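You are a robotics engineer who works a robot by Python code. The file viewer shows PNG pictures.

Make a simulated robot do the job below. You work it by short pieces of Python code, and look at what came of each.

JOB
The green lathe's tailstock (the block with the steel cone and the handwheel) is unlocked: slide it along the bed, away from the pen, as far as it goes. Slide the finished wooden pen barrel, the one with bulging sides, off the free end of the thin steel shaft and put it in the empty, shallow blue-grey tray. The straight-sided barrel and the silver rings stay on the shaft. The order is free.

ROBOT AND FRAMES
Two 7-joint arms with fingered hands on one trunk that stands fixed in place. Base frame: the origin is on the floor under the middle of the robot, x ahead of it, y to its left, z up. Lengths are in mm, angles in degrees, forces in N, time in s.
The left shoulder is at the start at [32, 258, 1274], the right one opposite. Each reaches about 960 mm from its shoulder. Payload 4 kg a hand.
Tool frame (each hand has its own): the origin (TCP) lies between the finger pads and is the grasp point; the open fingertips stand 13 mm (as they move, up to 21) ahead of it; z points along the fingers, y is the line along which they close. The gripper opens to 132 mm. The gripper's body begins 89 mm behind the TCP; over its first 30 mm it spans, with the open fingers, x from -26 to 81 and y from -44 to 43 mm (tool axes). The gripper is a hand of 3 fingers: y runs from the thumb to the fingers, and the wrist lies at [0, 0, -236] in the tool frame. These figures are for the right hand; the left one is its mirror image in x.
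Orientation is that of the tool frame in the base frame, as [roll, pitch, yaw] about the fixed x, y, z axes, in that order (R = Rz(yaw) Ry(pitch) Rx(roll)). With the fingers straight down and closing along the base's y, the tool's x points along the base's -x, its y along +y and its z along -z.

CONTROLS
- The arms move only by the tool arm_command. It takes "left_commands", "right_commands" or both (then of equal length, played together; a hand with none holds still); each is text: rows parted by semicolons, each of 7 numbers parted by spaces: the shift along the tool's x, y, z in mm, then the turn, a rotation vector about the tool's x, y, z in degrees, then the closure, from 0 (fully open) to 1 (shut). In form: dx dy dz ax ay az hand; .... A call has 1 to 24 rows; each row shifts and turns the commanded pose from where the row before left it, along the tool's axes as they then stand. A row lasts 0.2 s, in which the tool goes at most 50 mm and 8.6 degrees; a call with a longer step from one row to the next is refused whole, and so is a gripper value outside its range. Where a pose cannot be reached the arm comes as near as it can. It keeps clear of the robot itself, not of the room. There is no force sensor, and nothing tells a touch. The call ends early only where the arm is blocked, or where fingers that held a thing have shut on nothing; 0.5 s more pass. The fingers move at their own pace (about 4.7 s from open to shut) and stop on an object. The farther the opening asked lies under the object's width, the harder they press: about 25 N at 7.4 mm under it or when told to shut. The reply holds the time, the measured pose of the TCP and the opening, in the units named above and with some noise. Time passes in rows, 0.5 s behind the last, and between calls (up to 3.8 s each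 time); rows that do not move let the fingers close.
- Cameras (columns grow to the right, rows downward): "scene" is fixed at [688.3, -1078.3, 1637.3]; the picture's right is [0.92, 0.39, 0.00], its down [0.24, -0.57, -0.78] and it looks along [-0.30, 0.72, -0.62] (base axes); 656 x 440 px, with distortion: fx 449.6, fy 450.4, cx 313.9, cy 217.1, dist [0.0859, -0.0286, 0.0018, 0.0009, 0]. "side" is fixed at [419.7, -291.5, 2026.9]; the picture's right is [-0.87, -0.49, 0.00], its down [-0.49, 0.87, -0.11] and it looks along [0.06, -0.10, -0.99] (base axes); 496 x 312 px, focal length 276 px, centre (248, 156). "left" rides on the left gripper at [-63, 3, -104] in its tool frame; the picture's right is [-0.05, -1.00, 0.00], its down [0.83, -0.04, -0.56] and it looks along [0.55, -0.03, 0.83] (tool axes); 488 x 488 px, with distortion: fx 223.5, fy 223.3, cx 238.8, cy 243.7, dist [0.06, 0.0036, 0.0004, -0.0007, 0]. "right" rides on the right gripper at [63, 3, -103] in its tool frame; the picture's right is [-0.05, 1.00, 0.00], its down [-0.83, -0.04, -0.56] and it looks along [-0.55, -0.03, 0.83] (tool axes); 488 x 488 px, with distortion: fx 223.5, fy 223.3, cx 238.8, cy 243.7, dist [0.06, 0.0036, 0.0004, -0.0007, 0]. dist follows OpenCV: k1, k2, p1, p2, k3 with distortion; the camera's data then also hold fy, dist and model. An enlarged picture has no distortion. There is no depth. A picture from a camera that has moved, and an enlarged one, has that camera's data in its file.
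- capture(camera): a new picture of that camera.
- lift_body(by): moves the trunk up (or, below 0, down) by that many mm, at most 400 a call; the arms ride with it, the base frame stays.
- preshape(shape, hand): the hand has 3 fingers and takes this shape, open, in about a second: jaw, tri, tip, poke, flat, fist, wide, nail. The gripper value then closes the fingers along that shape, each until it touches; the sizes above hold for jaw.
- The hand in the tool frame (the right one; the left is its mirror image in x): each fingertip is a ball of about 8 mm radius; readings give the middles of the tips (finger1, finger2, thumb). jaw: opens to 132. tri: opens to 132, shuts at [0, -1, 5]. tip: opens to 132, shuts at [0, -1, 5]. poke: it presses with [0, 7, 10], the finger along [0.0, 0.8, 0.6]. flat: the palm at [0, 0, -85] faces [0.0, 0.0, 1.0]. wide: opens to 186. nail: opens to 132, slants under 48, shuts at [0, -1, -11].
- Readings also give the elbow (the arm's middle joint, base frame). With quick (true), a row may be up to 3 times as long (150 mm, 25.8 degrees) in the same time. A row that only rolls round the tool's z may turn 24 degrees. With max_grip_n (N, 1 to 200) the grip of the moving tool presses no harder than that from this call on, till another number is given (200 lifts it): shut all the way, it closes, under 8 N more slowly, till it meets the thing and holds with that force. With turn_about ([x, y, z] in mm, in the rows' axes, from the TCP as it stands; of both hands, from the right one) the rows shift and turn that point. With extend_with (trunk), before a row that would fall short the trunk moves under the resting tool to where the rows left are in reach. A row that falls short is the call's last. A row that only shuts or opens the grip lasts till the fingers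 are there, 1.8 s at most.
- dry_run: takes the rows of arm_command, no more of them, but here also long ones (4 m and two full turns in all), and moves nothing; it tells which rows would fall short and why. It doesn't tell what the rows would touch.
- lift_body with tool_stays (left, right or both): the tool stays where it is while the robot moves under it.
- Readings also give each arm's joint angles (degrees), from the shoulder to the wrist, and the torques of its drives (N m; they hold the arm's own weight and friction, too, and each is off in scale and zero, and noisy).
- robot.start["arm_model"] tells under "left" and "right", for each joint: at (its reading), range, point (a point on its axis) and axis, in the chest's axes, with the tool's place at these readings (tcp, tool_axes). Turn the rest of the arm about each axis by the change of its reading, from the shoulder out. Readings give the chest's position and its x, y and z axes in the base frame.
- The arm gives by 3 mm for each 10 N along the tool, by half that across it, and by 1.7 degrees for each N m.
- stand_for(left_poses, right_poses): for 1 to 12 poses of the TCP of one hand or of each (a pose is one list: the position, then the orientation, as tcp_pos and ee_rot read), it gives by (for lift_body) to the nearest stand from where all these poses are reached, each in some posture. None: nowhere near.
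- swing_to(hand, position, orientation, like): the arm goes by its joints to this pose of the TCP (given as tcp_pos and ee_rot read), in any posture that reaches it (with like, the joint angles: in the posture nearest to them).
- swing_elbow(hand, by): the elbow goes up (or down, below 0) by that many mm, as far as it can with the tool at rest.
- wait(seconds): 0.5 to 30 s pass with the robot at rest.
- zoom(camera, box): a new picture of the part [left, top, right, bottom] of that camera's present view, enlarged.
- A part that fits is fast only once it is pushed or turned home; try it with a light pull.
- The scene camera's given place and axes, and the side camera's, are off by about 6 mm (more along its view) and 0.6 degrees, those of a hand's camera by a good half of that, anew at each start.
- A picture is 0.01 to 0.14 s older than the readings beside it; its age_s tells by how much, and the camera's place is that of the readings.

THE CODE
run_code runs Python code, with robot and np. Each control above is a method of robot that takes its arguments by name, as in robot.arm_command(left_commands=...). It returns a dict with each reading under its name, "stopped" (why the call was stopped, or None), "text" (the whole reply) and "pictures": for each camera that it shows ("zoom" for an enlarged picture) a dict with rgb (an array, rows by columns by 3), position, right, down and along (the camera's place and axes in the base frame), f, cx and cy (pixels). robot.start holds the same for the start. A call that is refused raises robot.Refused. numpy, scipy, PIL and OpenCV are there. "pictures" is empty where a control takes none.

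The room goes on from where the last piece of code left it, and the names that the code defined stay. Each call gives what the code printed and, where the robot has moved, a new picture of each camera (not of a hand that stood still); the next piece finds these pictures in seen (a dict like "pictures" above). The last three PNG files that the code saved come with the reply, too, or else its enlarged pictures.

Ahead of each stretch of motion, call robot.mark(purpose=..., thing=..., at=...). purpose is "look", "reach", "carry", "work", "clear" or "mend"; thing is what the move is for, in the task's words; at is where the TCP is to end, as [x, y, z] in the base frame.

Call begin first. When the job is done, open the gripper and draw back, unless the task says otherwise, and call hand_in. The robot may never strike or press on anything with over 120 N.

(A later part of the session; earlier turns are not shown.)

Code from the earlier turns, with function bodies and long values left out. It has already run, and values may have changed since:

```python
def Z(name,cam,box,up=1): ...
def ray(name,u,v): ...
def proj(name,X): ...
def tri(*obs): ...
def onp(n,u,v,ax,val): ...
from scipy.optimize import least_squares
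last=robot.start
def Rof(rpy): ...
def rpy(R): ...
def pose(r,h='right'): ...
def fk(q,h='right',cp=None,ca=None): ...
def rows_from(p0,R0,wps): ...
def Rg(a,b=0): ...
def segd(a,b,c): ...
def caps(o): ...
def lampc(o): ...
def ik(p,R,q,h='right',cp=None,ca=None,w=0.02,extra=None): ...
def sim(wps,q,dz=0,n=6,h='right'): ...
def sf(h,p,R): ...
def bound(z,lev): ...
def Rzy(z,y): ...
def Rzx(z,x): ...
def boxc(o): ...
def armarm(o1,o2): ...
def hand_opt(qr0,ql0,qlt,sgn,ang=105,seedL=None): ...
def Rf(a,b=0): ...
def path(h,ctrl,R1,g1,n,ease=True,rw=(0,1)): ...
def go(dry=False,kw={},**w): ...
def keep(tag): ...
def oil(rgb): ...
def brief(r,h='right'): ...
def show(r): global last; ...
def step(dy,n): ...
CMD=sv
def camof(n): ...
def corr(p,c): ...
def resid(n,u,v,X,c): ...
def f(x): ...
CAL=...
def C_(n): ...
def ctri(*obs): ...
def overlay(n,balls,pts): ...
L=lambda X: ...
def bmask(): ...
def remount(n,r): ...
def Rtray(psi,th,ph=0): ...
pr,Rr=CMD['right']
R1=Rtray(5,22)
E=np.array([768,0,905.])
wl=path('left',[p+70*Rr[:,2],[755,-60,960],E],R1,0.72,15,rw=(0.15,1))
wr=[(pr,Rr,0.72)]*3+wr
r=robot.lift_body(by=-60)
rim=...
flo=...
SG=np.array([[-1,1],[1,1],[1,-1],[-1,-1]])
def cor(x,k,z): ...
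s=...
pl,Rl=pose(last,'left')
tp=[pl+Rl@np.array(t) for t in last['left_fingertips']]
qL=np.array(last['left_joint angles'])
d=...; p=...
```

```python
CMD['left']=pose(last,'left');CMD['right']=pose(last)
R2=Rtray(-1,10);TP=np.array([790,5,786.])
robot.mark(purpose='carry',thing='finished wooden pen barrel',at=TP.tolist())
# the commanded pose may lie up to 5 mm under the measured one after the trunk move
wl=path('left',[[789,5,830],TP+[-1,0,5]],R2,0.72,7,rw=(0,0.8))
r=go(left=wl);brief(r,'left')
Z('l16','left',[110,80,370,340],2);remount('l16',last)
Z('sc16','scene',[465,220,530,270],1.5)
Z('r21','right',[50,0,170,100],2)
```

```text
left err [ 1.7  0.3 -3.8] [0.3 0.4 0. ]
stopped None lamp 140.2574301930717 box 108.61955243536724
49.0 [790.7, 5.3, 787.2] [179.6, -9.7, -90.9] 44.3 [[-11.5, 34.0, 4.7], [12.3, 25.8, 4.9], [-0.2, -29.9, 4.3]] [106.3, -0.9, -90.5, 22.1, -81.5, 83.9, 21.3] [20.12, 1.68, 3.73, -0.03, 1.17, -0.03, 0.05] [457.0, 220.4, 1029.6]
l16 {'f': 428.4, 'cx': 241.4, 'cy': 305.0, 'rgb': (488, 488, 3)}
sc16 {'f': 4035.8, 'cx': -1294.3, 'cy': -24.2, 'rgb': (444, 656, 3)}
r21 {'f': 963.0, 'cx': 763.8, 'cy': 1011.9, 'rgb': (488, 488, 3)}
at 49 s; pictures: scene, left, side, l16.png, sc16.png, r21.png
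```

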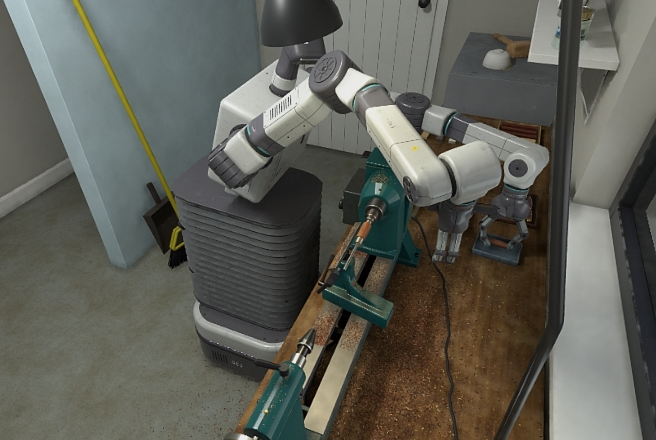

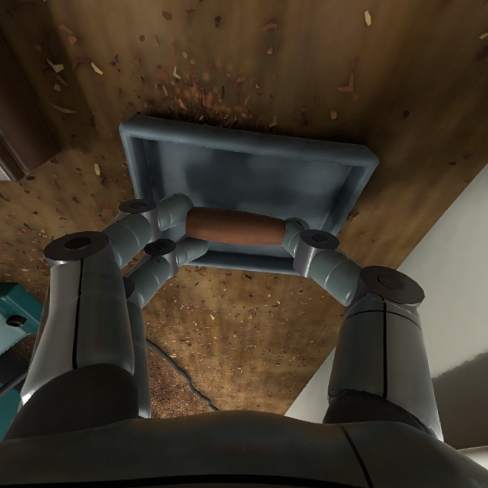

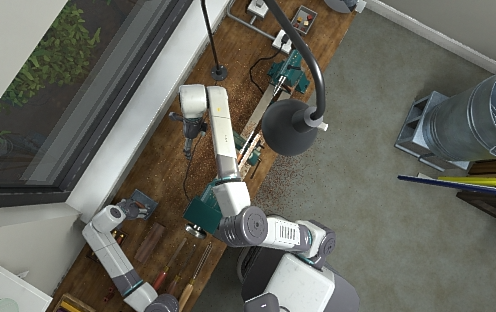

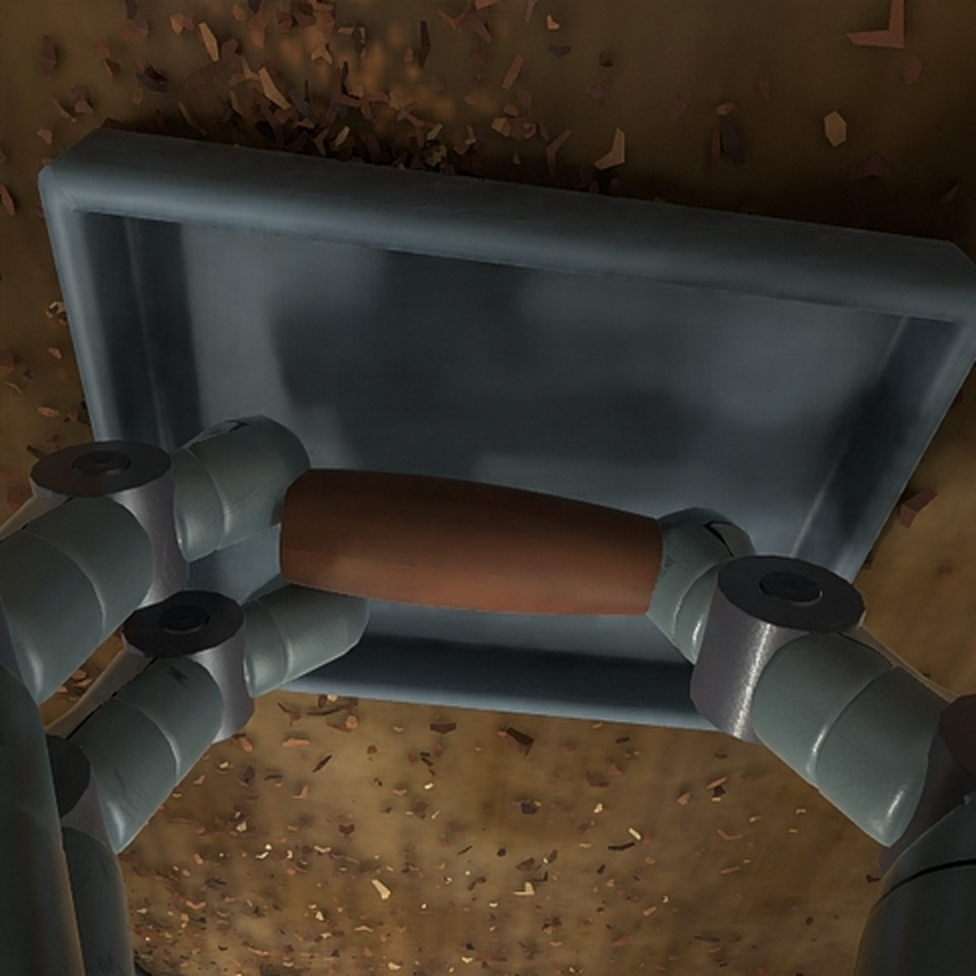

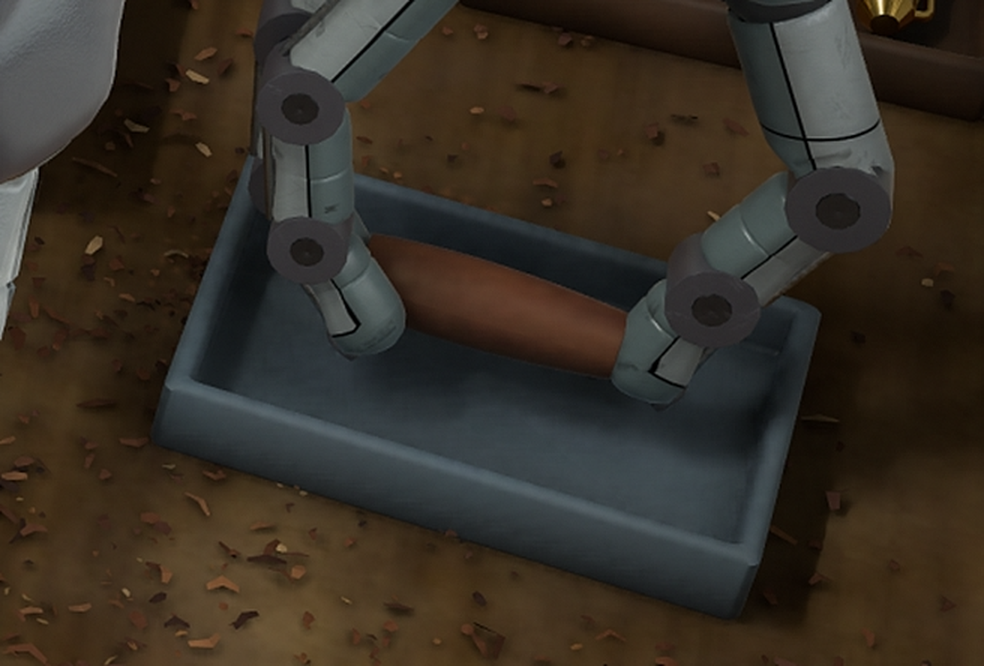

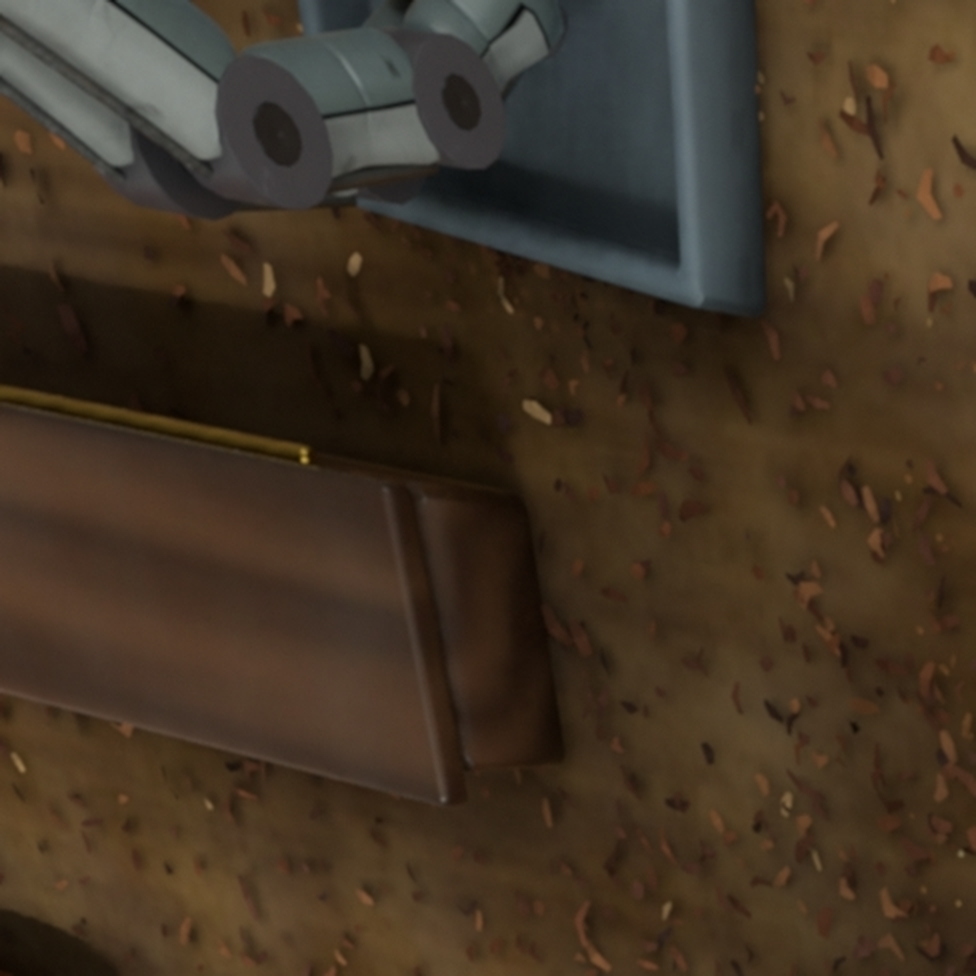

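```python
keep('n')
print('rim0',ctri(('l16',72,207),('sc14',242,108)),'rim1',ctri(('l16',964,321),('sc14',827,277)))
print('chip',ctri(('l16',835,128),('l14',801,160),('l15',765,229)))
print('barrel thumb end',ctri(('l16',655,566),('sc16',628,348)),'mid',ctri(('l16',470,543),('sc16',497,308)))
print('upper finger',ctri(('l16',322,612),('sc16',367,320)))
# wall height from the far long wall in the left picture
a=onp(C_('l16'),540,703,2,777.5);b=onp(C_('l16'),540,655,1,a[1]);print(a,b)
```

```text
rim0 (array([737.2,  48.6, 776.5]), array([1., 1.])) rim1 (array([846.7,  39.7, 777.8]), array([0.6, 0.6]))
chip (array([831.4,  55.5, 758.3]), array([0.4, 1. , 1.4]))
barrel thumb end (array([813.5,   4.6, 785.8]), array([0.2, 0.2])) mid (array([786.6,   7.3, 785.6]), array([0.1, 0.1]))
upper finger (array([762.8,  -7.6, 785.6]), array([1., 1.]))
[800.4 -36.8 777.5] [800.7 -36.8 765.2]
at 49 s; pictures: none, as the robot has not moved
```

```python
CMD['left']=pose(last,'left');p,R=CMD['left']
r=go(left=[(p+[0,0,-4.5],R,0.72),(p+[0,0,-7.5],R,0.72)]);brief(r,'left')
p,R=CMD['left']
robot.mark(purpose='clear',thing='finished wooden pen barrel',at=[720,50,920])
r=go(left=[(p,R,0.53)]);brief(r,'left')
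Z('l17','left',[110,80,370,340],2)
Z('sc17','scene',[465,220,530,270],1.5)
```

```text
left err [-0.8  0.9 -0.5] [0. 0. 0.]
stopped None lamp 140.17586418170958 box 108.57420657688655
50.4 [789.9, 6.2, 779.2] [179.6, -9.7, -90.9] 44.5 [[-11.5, 34.0, 4.7], [12.3, 25.8, 4.9], [-0.2, -29.9, 4.3]] [105.7, -1.1, -90.6, 21.7, -81.5, 83.4, 21.1] [18.96, 1.72, 3.12, 0.01, 1.08, 0.09, 0.06] [454.3, 218.7, 1026.1]
left err [-0.8  0.8 -0.9] [0. 0. 0.]
stopped None lamp 140.13726776270605 box 108.5536487555101
51.7 [789.9, 6.1, 778.8] [179.6, -9.7, -90.9] 64.8 [[-12.2, 45.8, 4.4], [12.2, 39.0, 5.2], [0.0, -40.5, 4.1]] [105.7, -1.2, -90.6, 21.6, -81.5, 83.4, 21.1] [19.35, 1.73, 2.84, 0.07, 1.22, 0.13, 0.01] [454.3, 218.7, 1026.1]
l17 {'f': 428.4, 'cx': 241.4, 'cy': 305.0, 'rgb': (488, 488, 3)}
sc17 {'f': 4035.8, 'cx': -1294.3, 'cy': -24.2, 'rgb': (444, 656, 3)}
at 52 s; pictures: scene, left, side, l17.png, sc17.png
```

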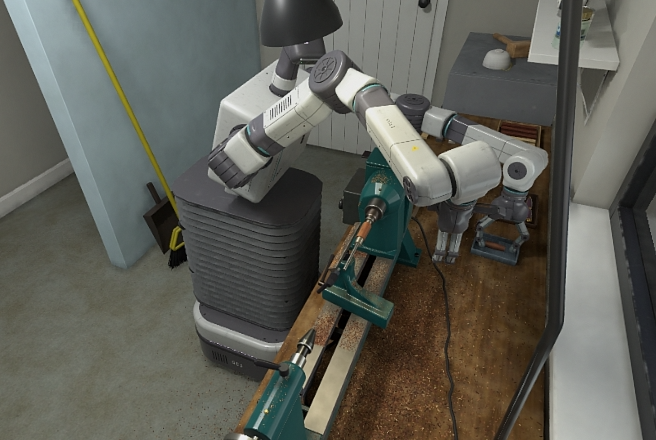

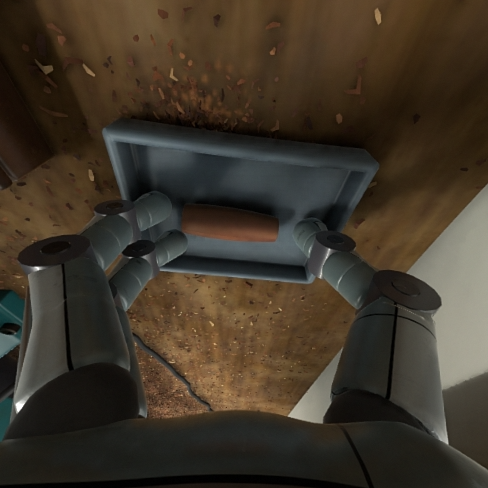

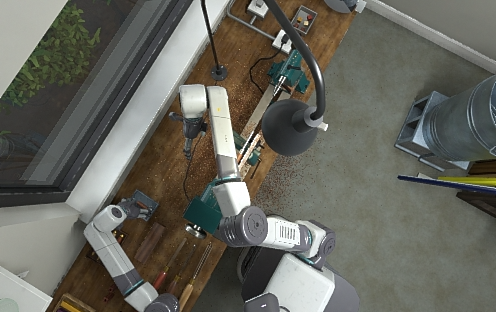

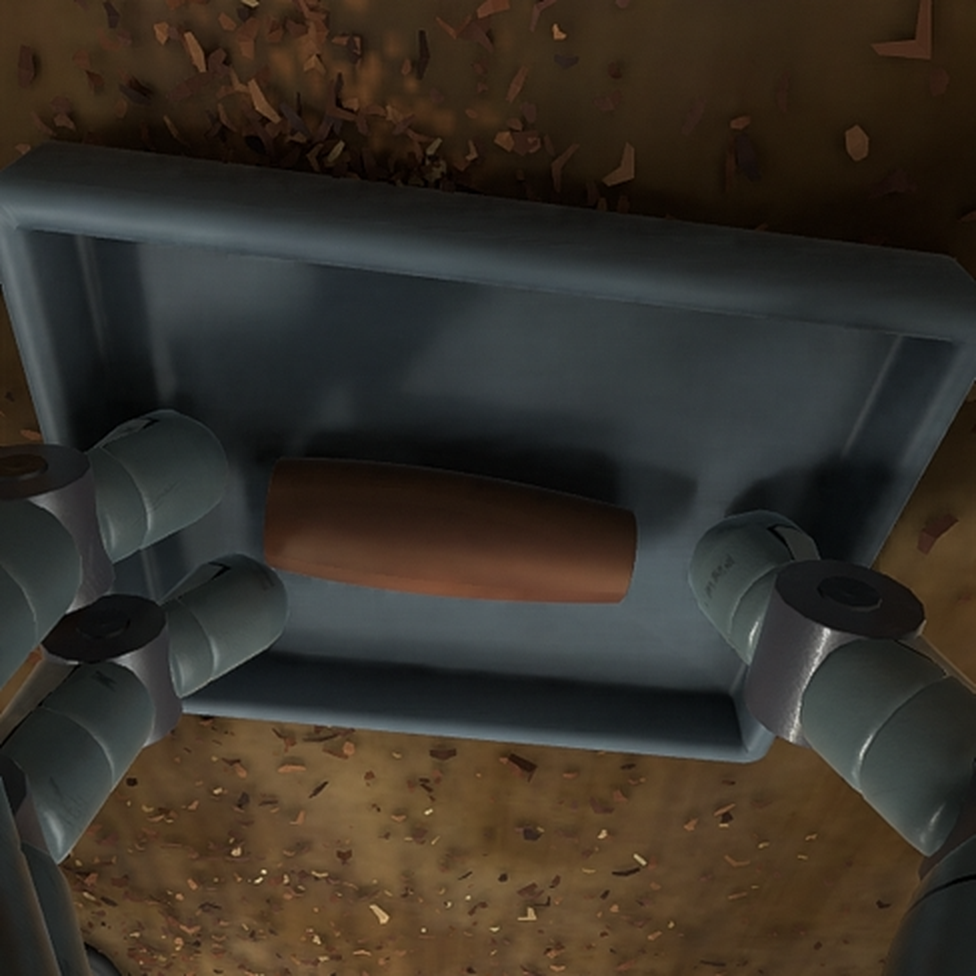

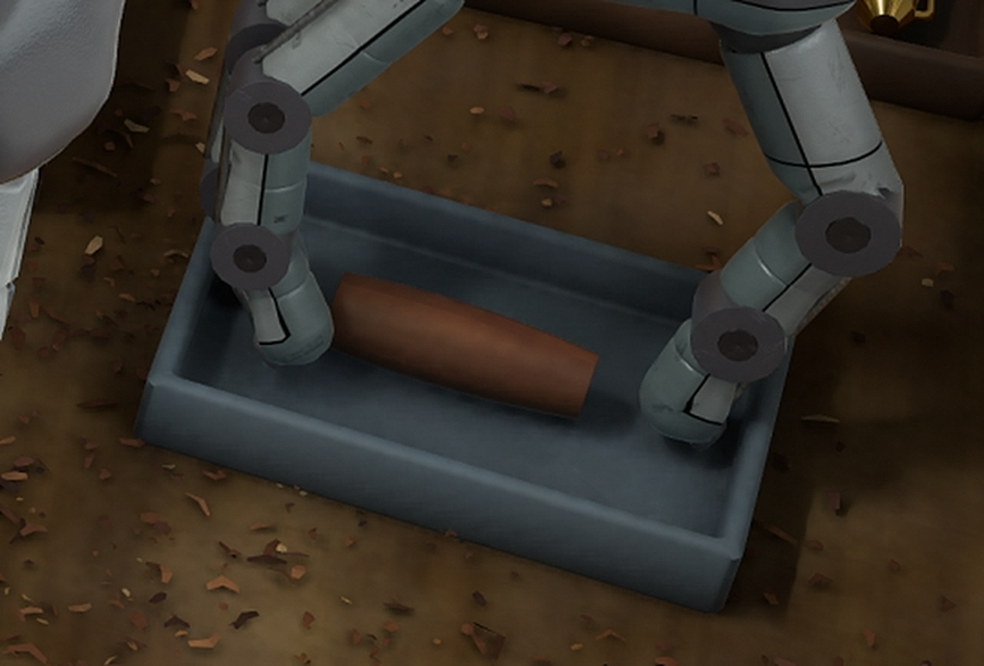

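```python
p,R=CMD['left']
wl=path('left',[p+[2,3,90],[735,55,925]],Rtray(-1,16),0.53,8)
wl=[(a,b,0.53 if i<2 else 0.2) for i,(a,b,c) in enumerate(wl)]
robot.mark(purpose='clear',thing='finished wooden pen barrel',at=[735,55,925])
r=go(left=wl);brief(r,'left');brief(r)
Z('sc18','scene',[465,220,530,270],1.5)
Z('sc19','scene',[320,205,400,290],1.5)
Z('sd10','side',[255,35,335,115],2)
```

```text
left err [-0.6 -0.3 -1.2] [-0.4 -0.2 -0.1]
stopped None lamp 141.05645091141668 box 108.12084615998978
54.6 [734.4, 54.7, 923.8] [-179.8, -16.4, -91.2] 105.6 [[-12.2, 59.7, 6.5], [11.7, 61.5, 5.3], [-0.2, -61.9, 4.7]] [114.1, 21.3, -83.8, 55.1, -77.3, 90.0, 33.9] [18.79, 1.43, 5.88, -0.09, 1.21, 0.11, 0.03] [442.4, 353.3, 1082.9]
54.6 [659.8, -335.1, 1044.6] [-154.9, -0.1, 11.6] 90.1 [[12.1, 53.8, 5.0], [-12.5, 53.8, 5.3], [0.5, -55.4, 3.8]] [153.3, -14.8, 121.6, 80.8, 57.0, 105.6, -151.5] [21.04, -1.44, -6.63, -6.15, 0.98, 0.36, -0.04] [366.1, -198.0, 1267.3]
sc18 {'f': 4035.8, 'cx': -1294.3, 'cy': -24.2, 'rgb': (444, 656, 3)}
sc19 {'f': 2357.2, 'cx': 87.0, 'cy': 63.4, 'rgb': (444, 656, 3)}
sd10 {'f': 1075.2, 'cx': 64.7, 'cy': 471.9, 'rgb': (312, 496, 3)}
at 55 s; pictures: scene, left, side, sc18.png, sc19.png, sd10.png
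```

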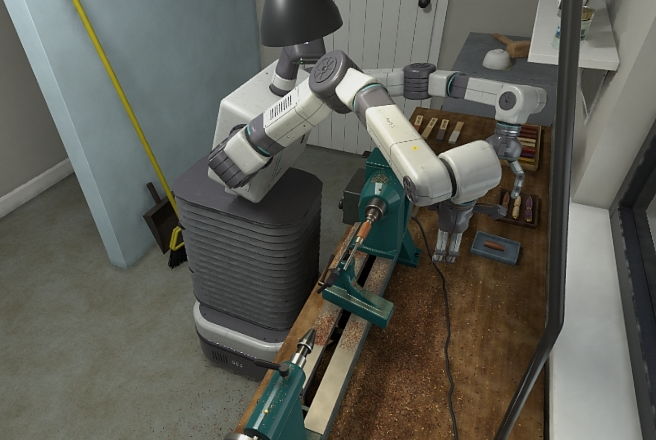

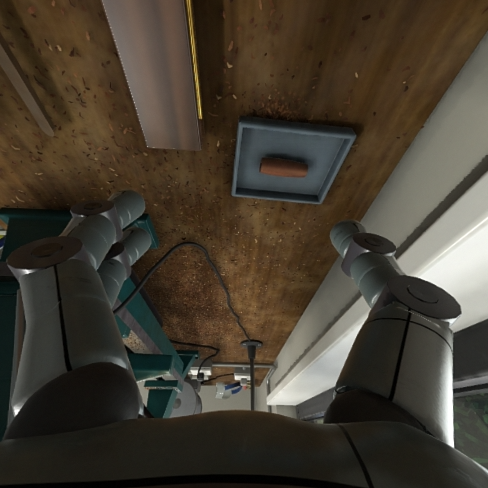

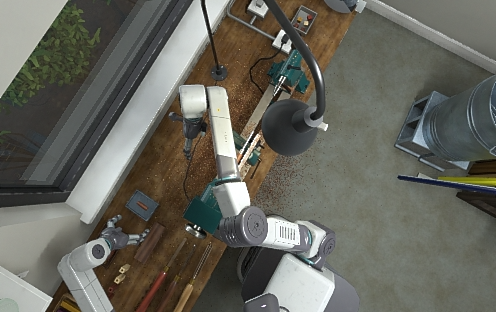

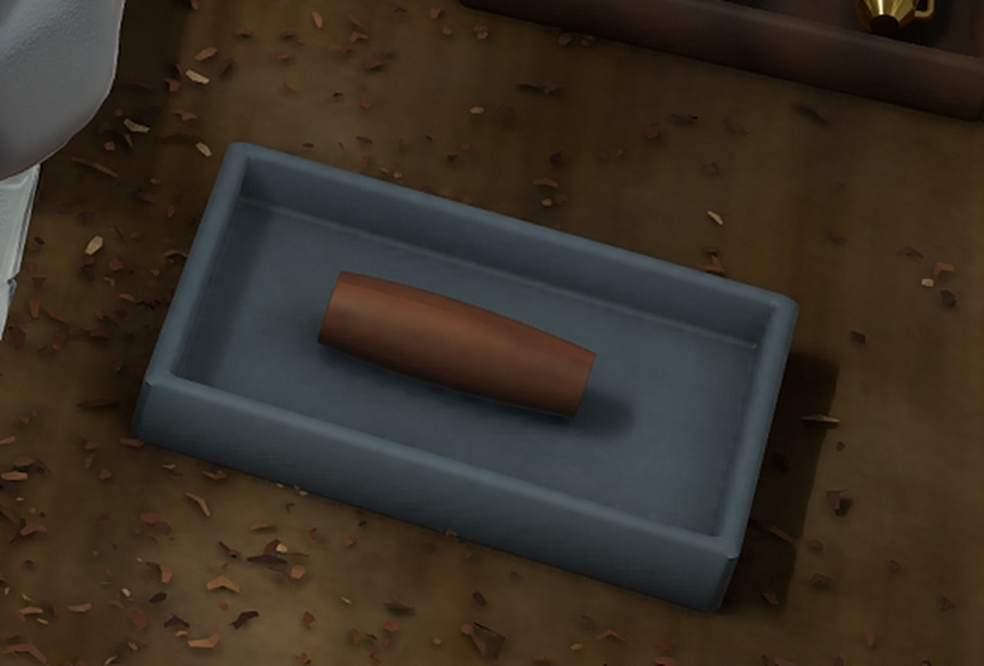

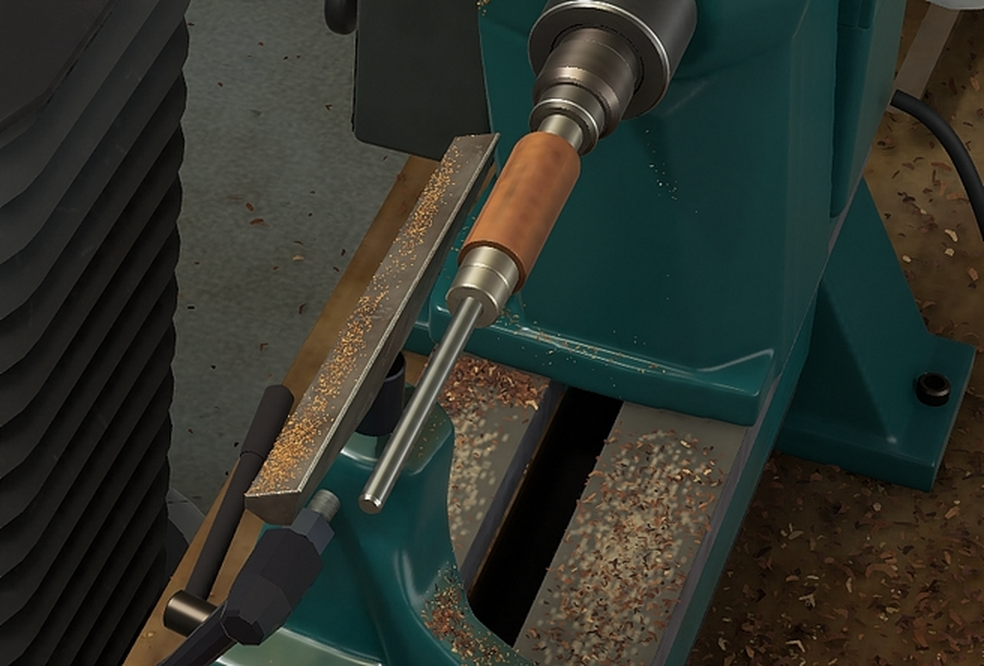

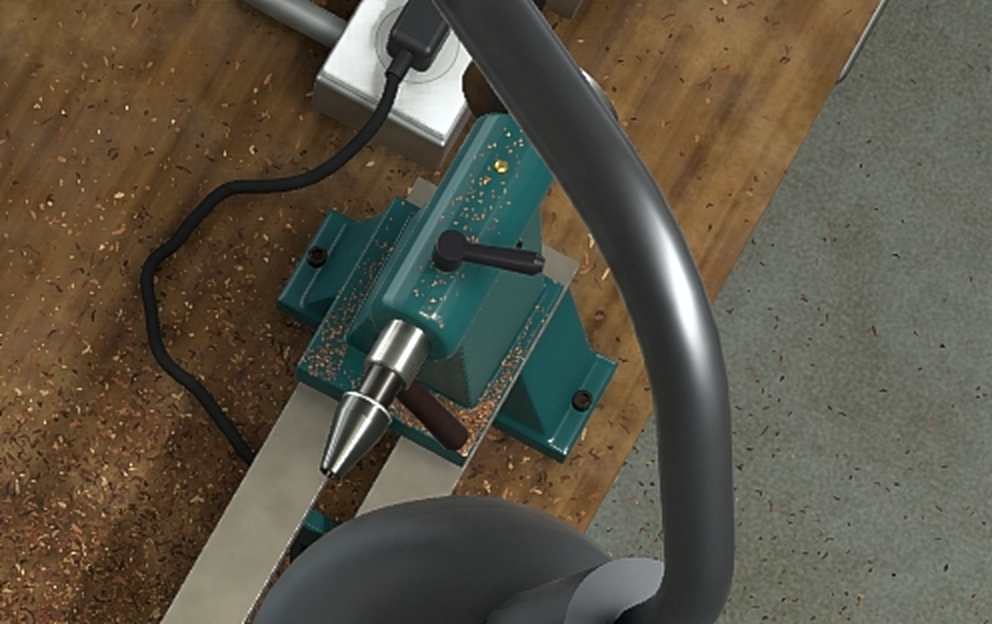

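Request:
hand_in()

```text
Handed in.
```

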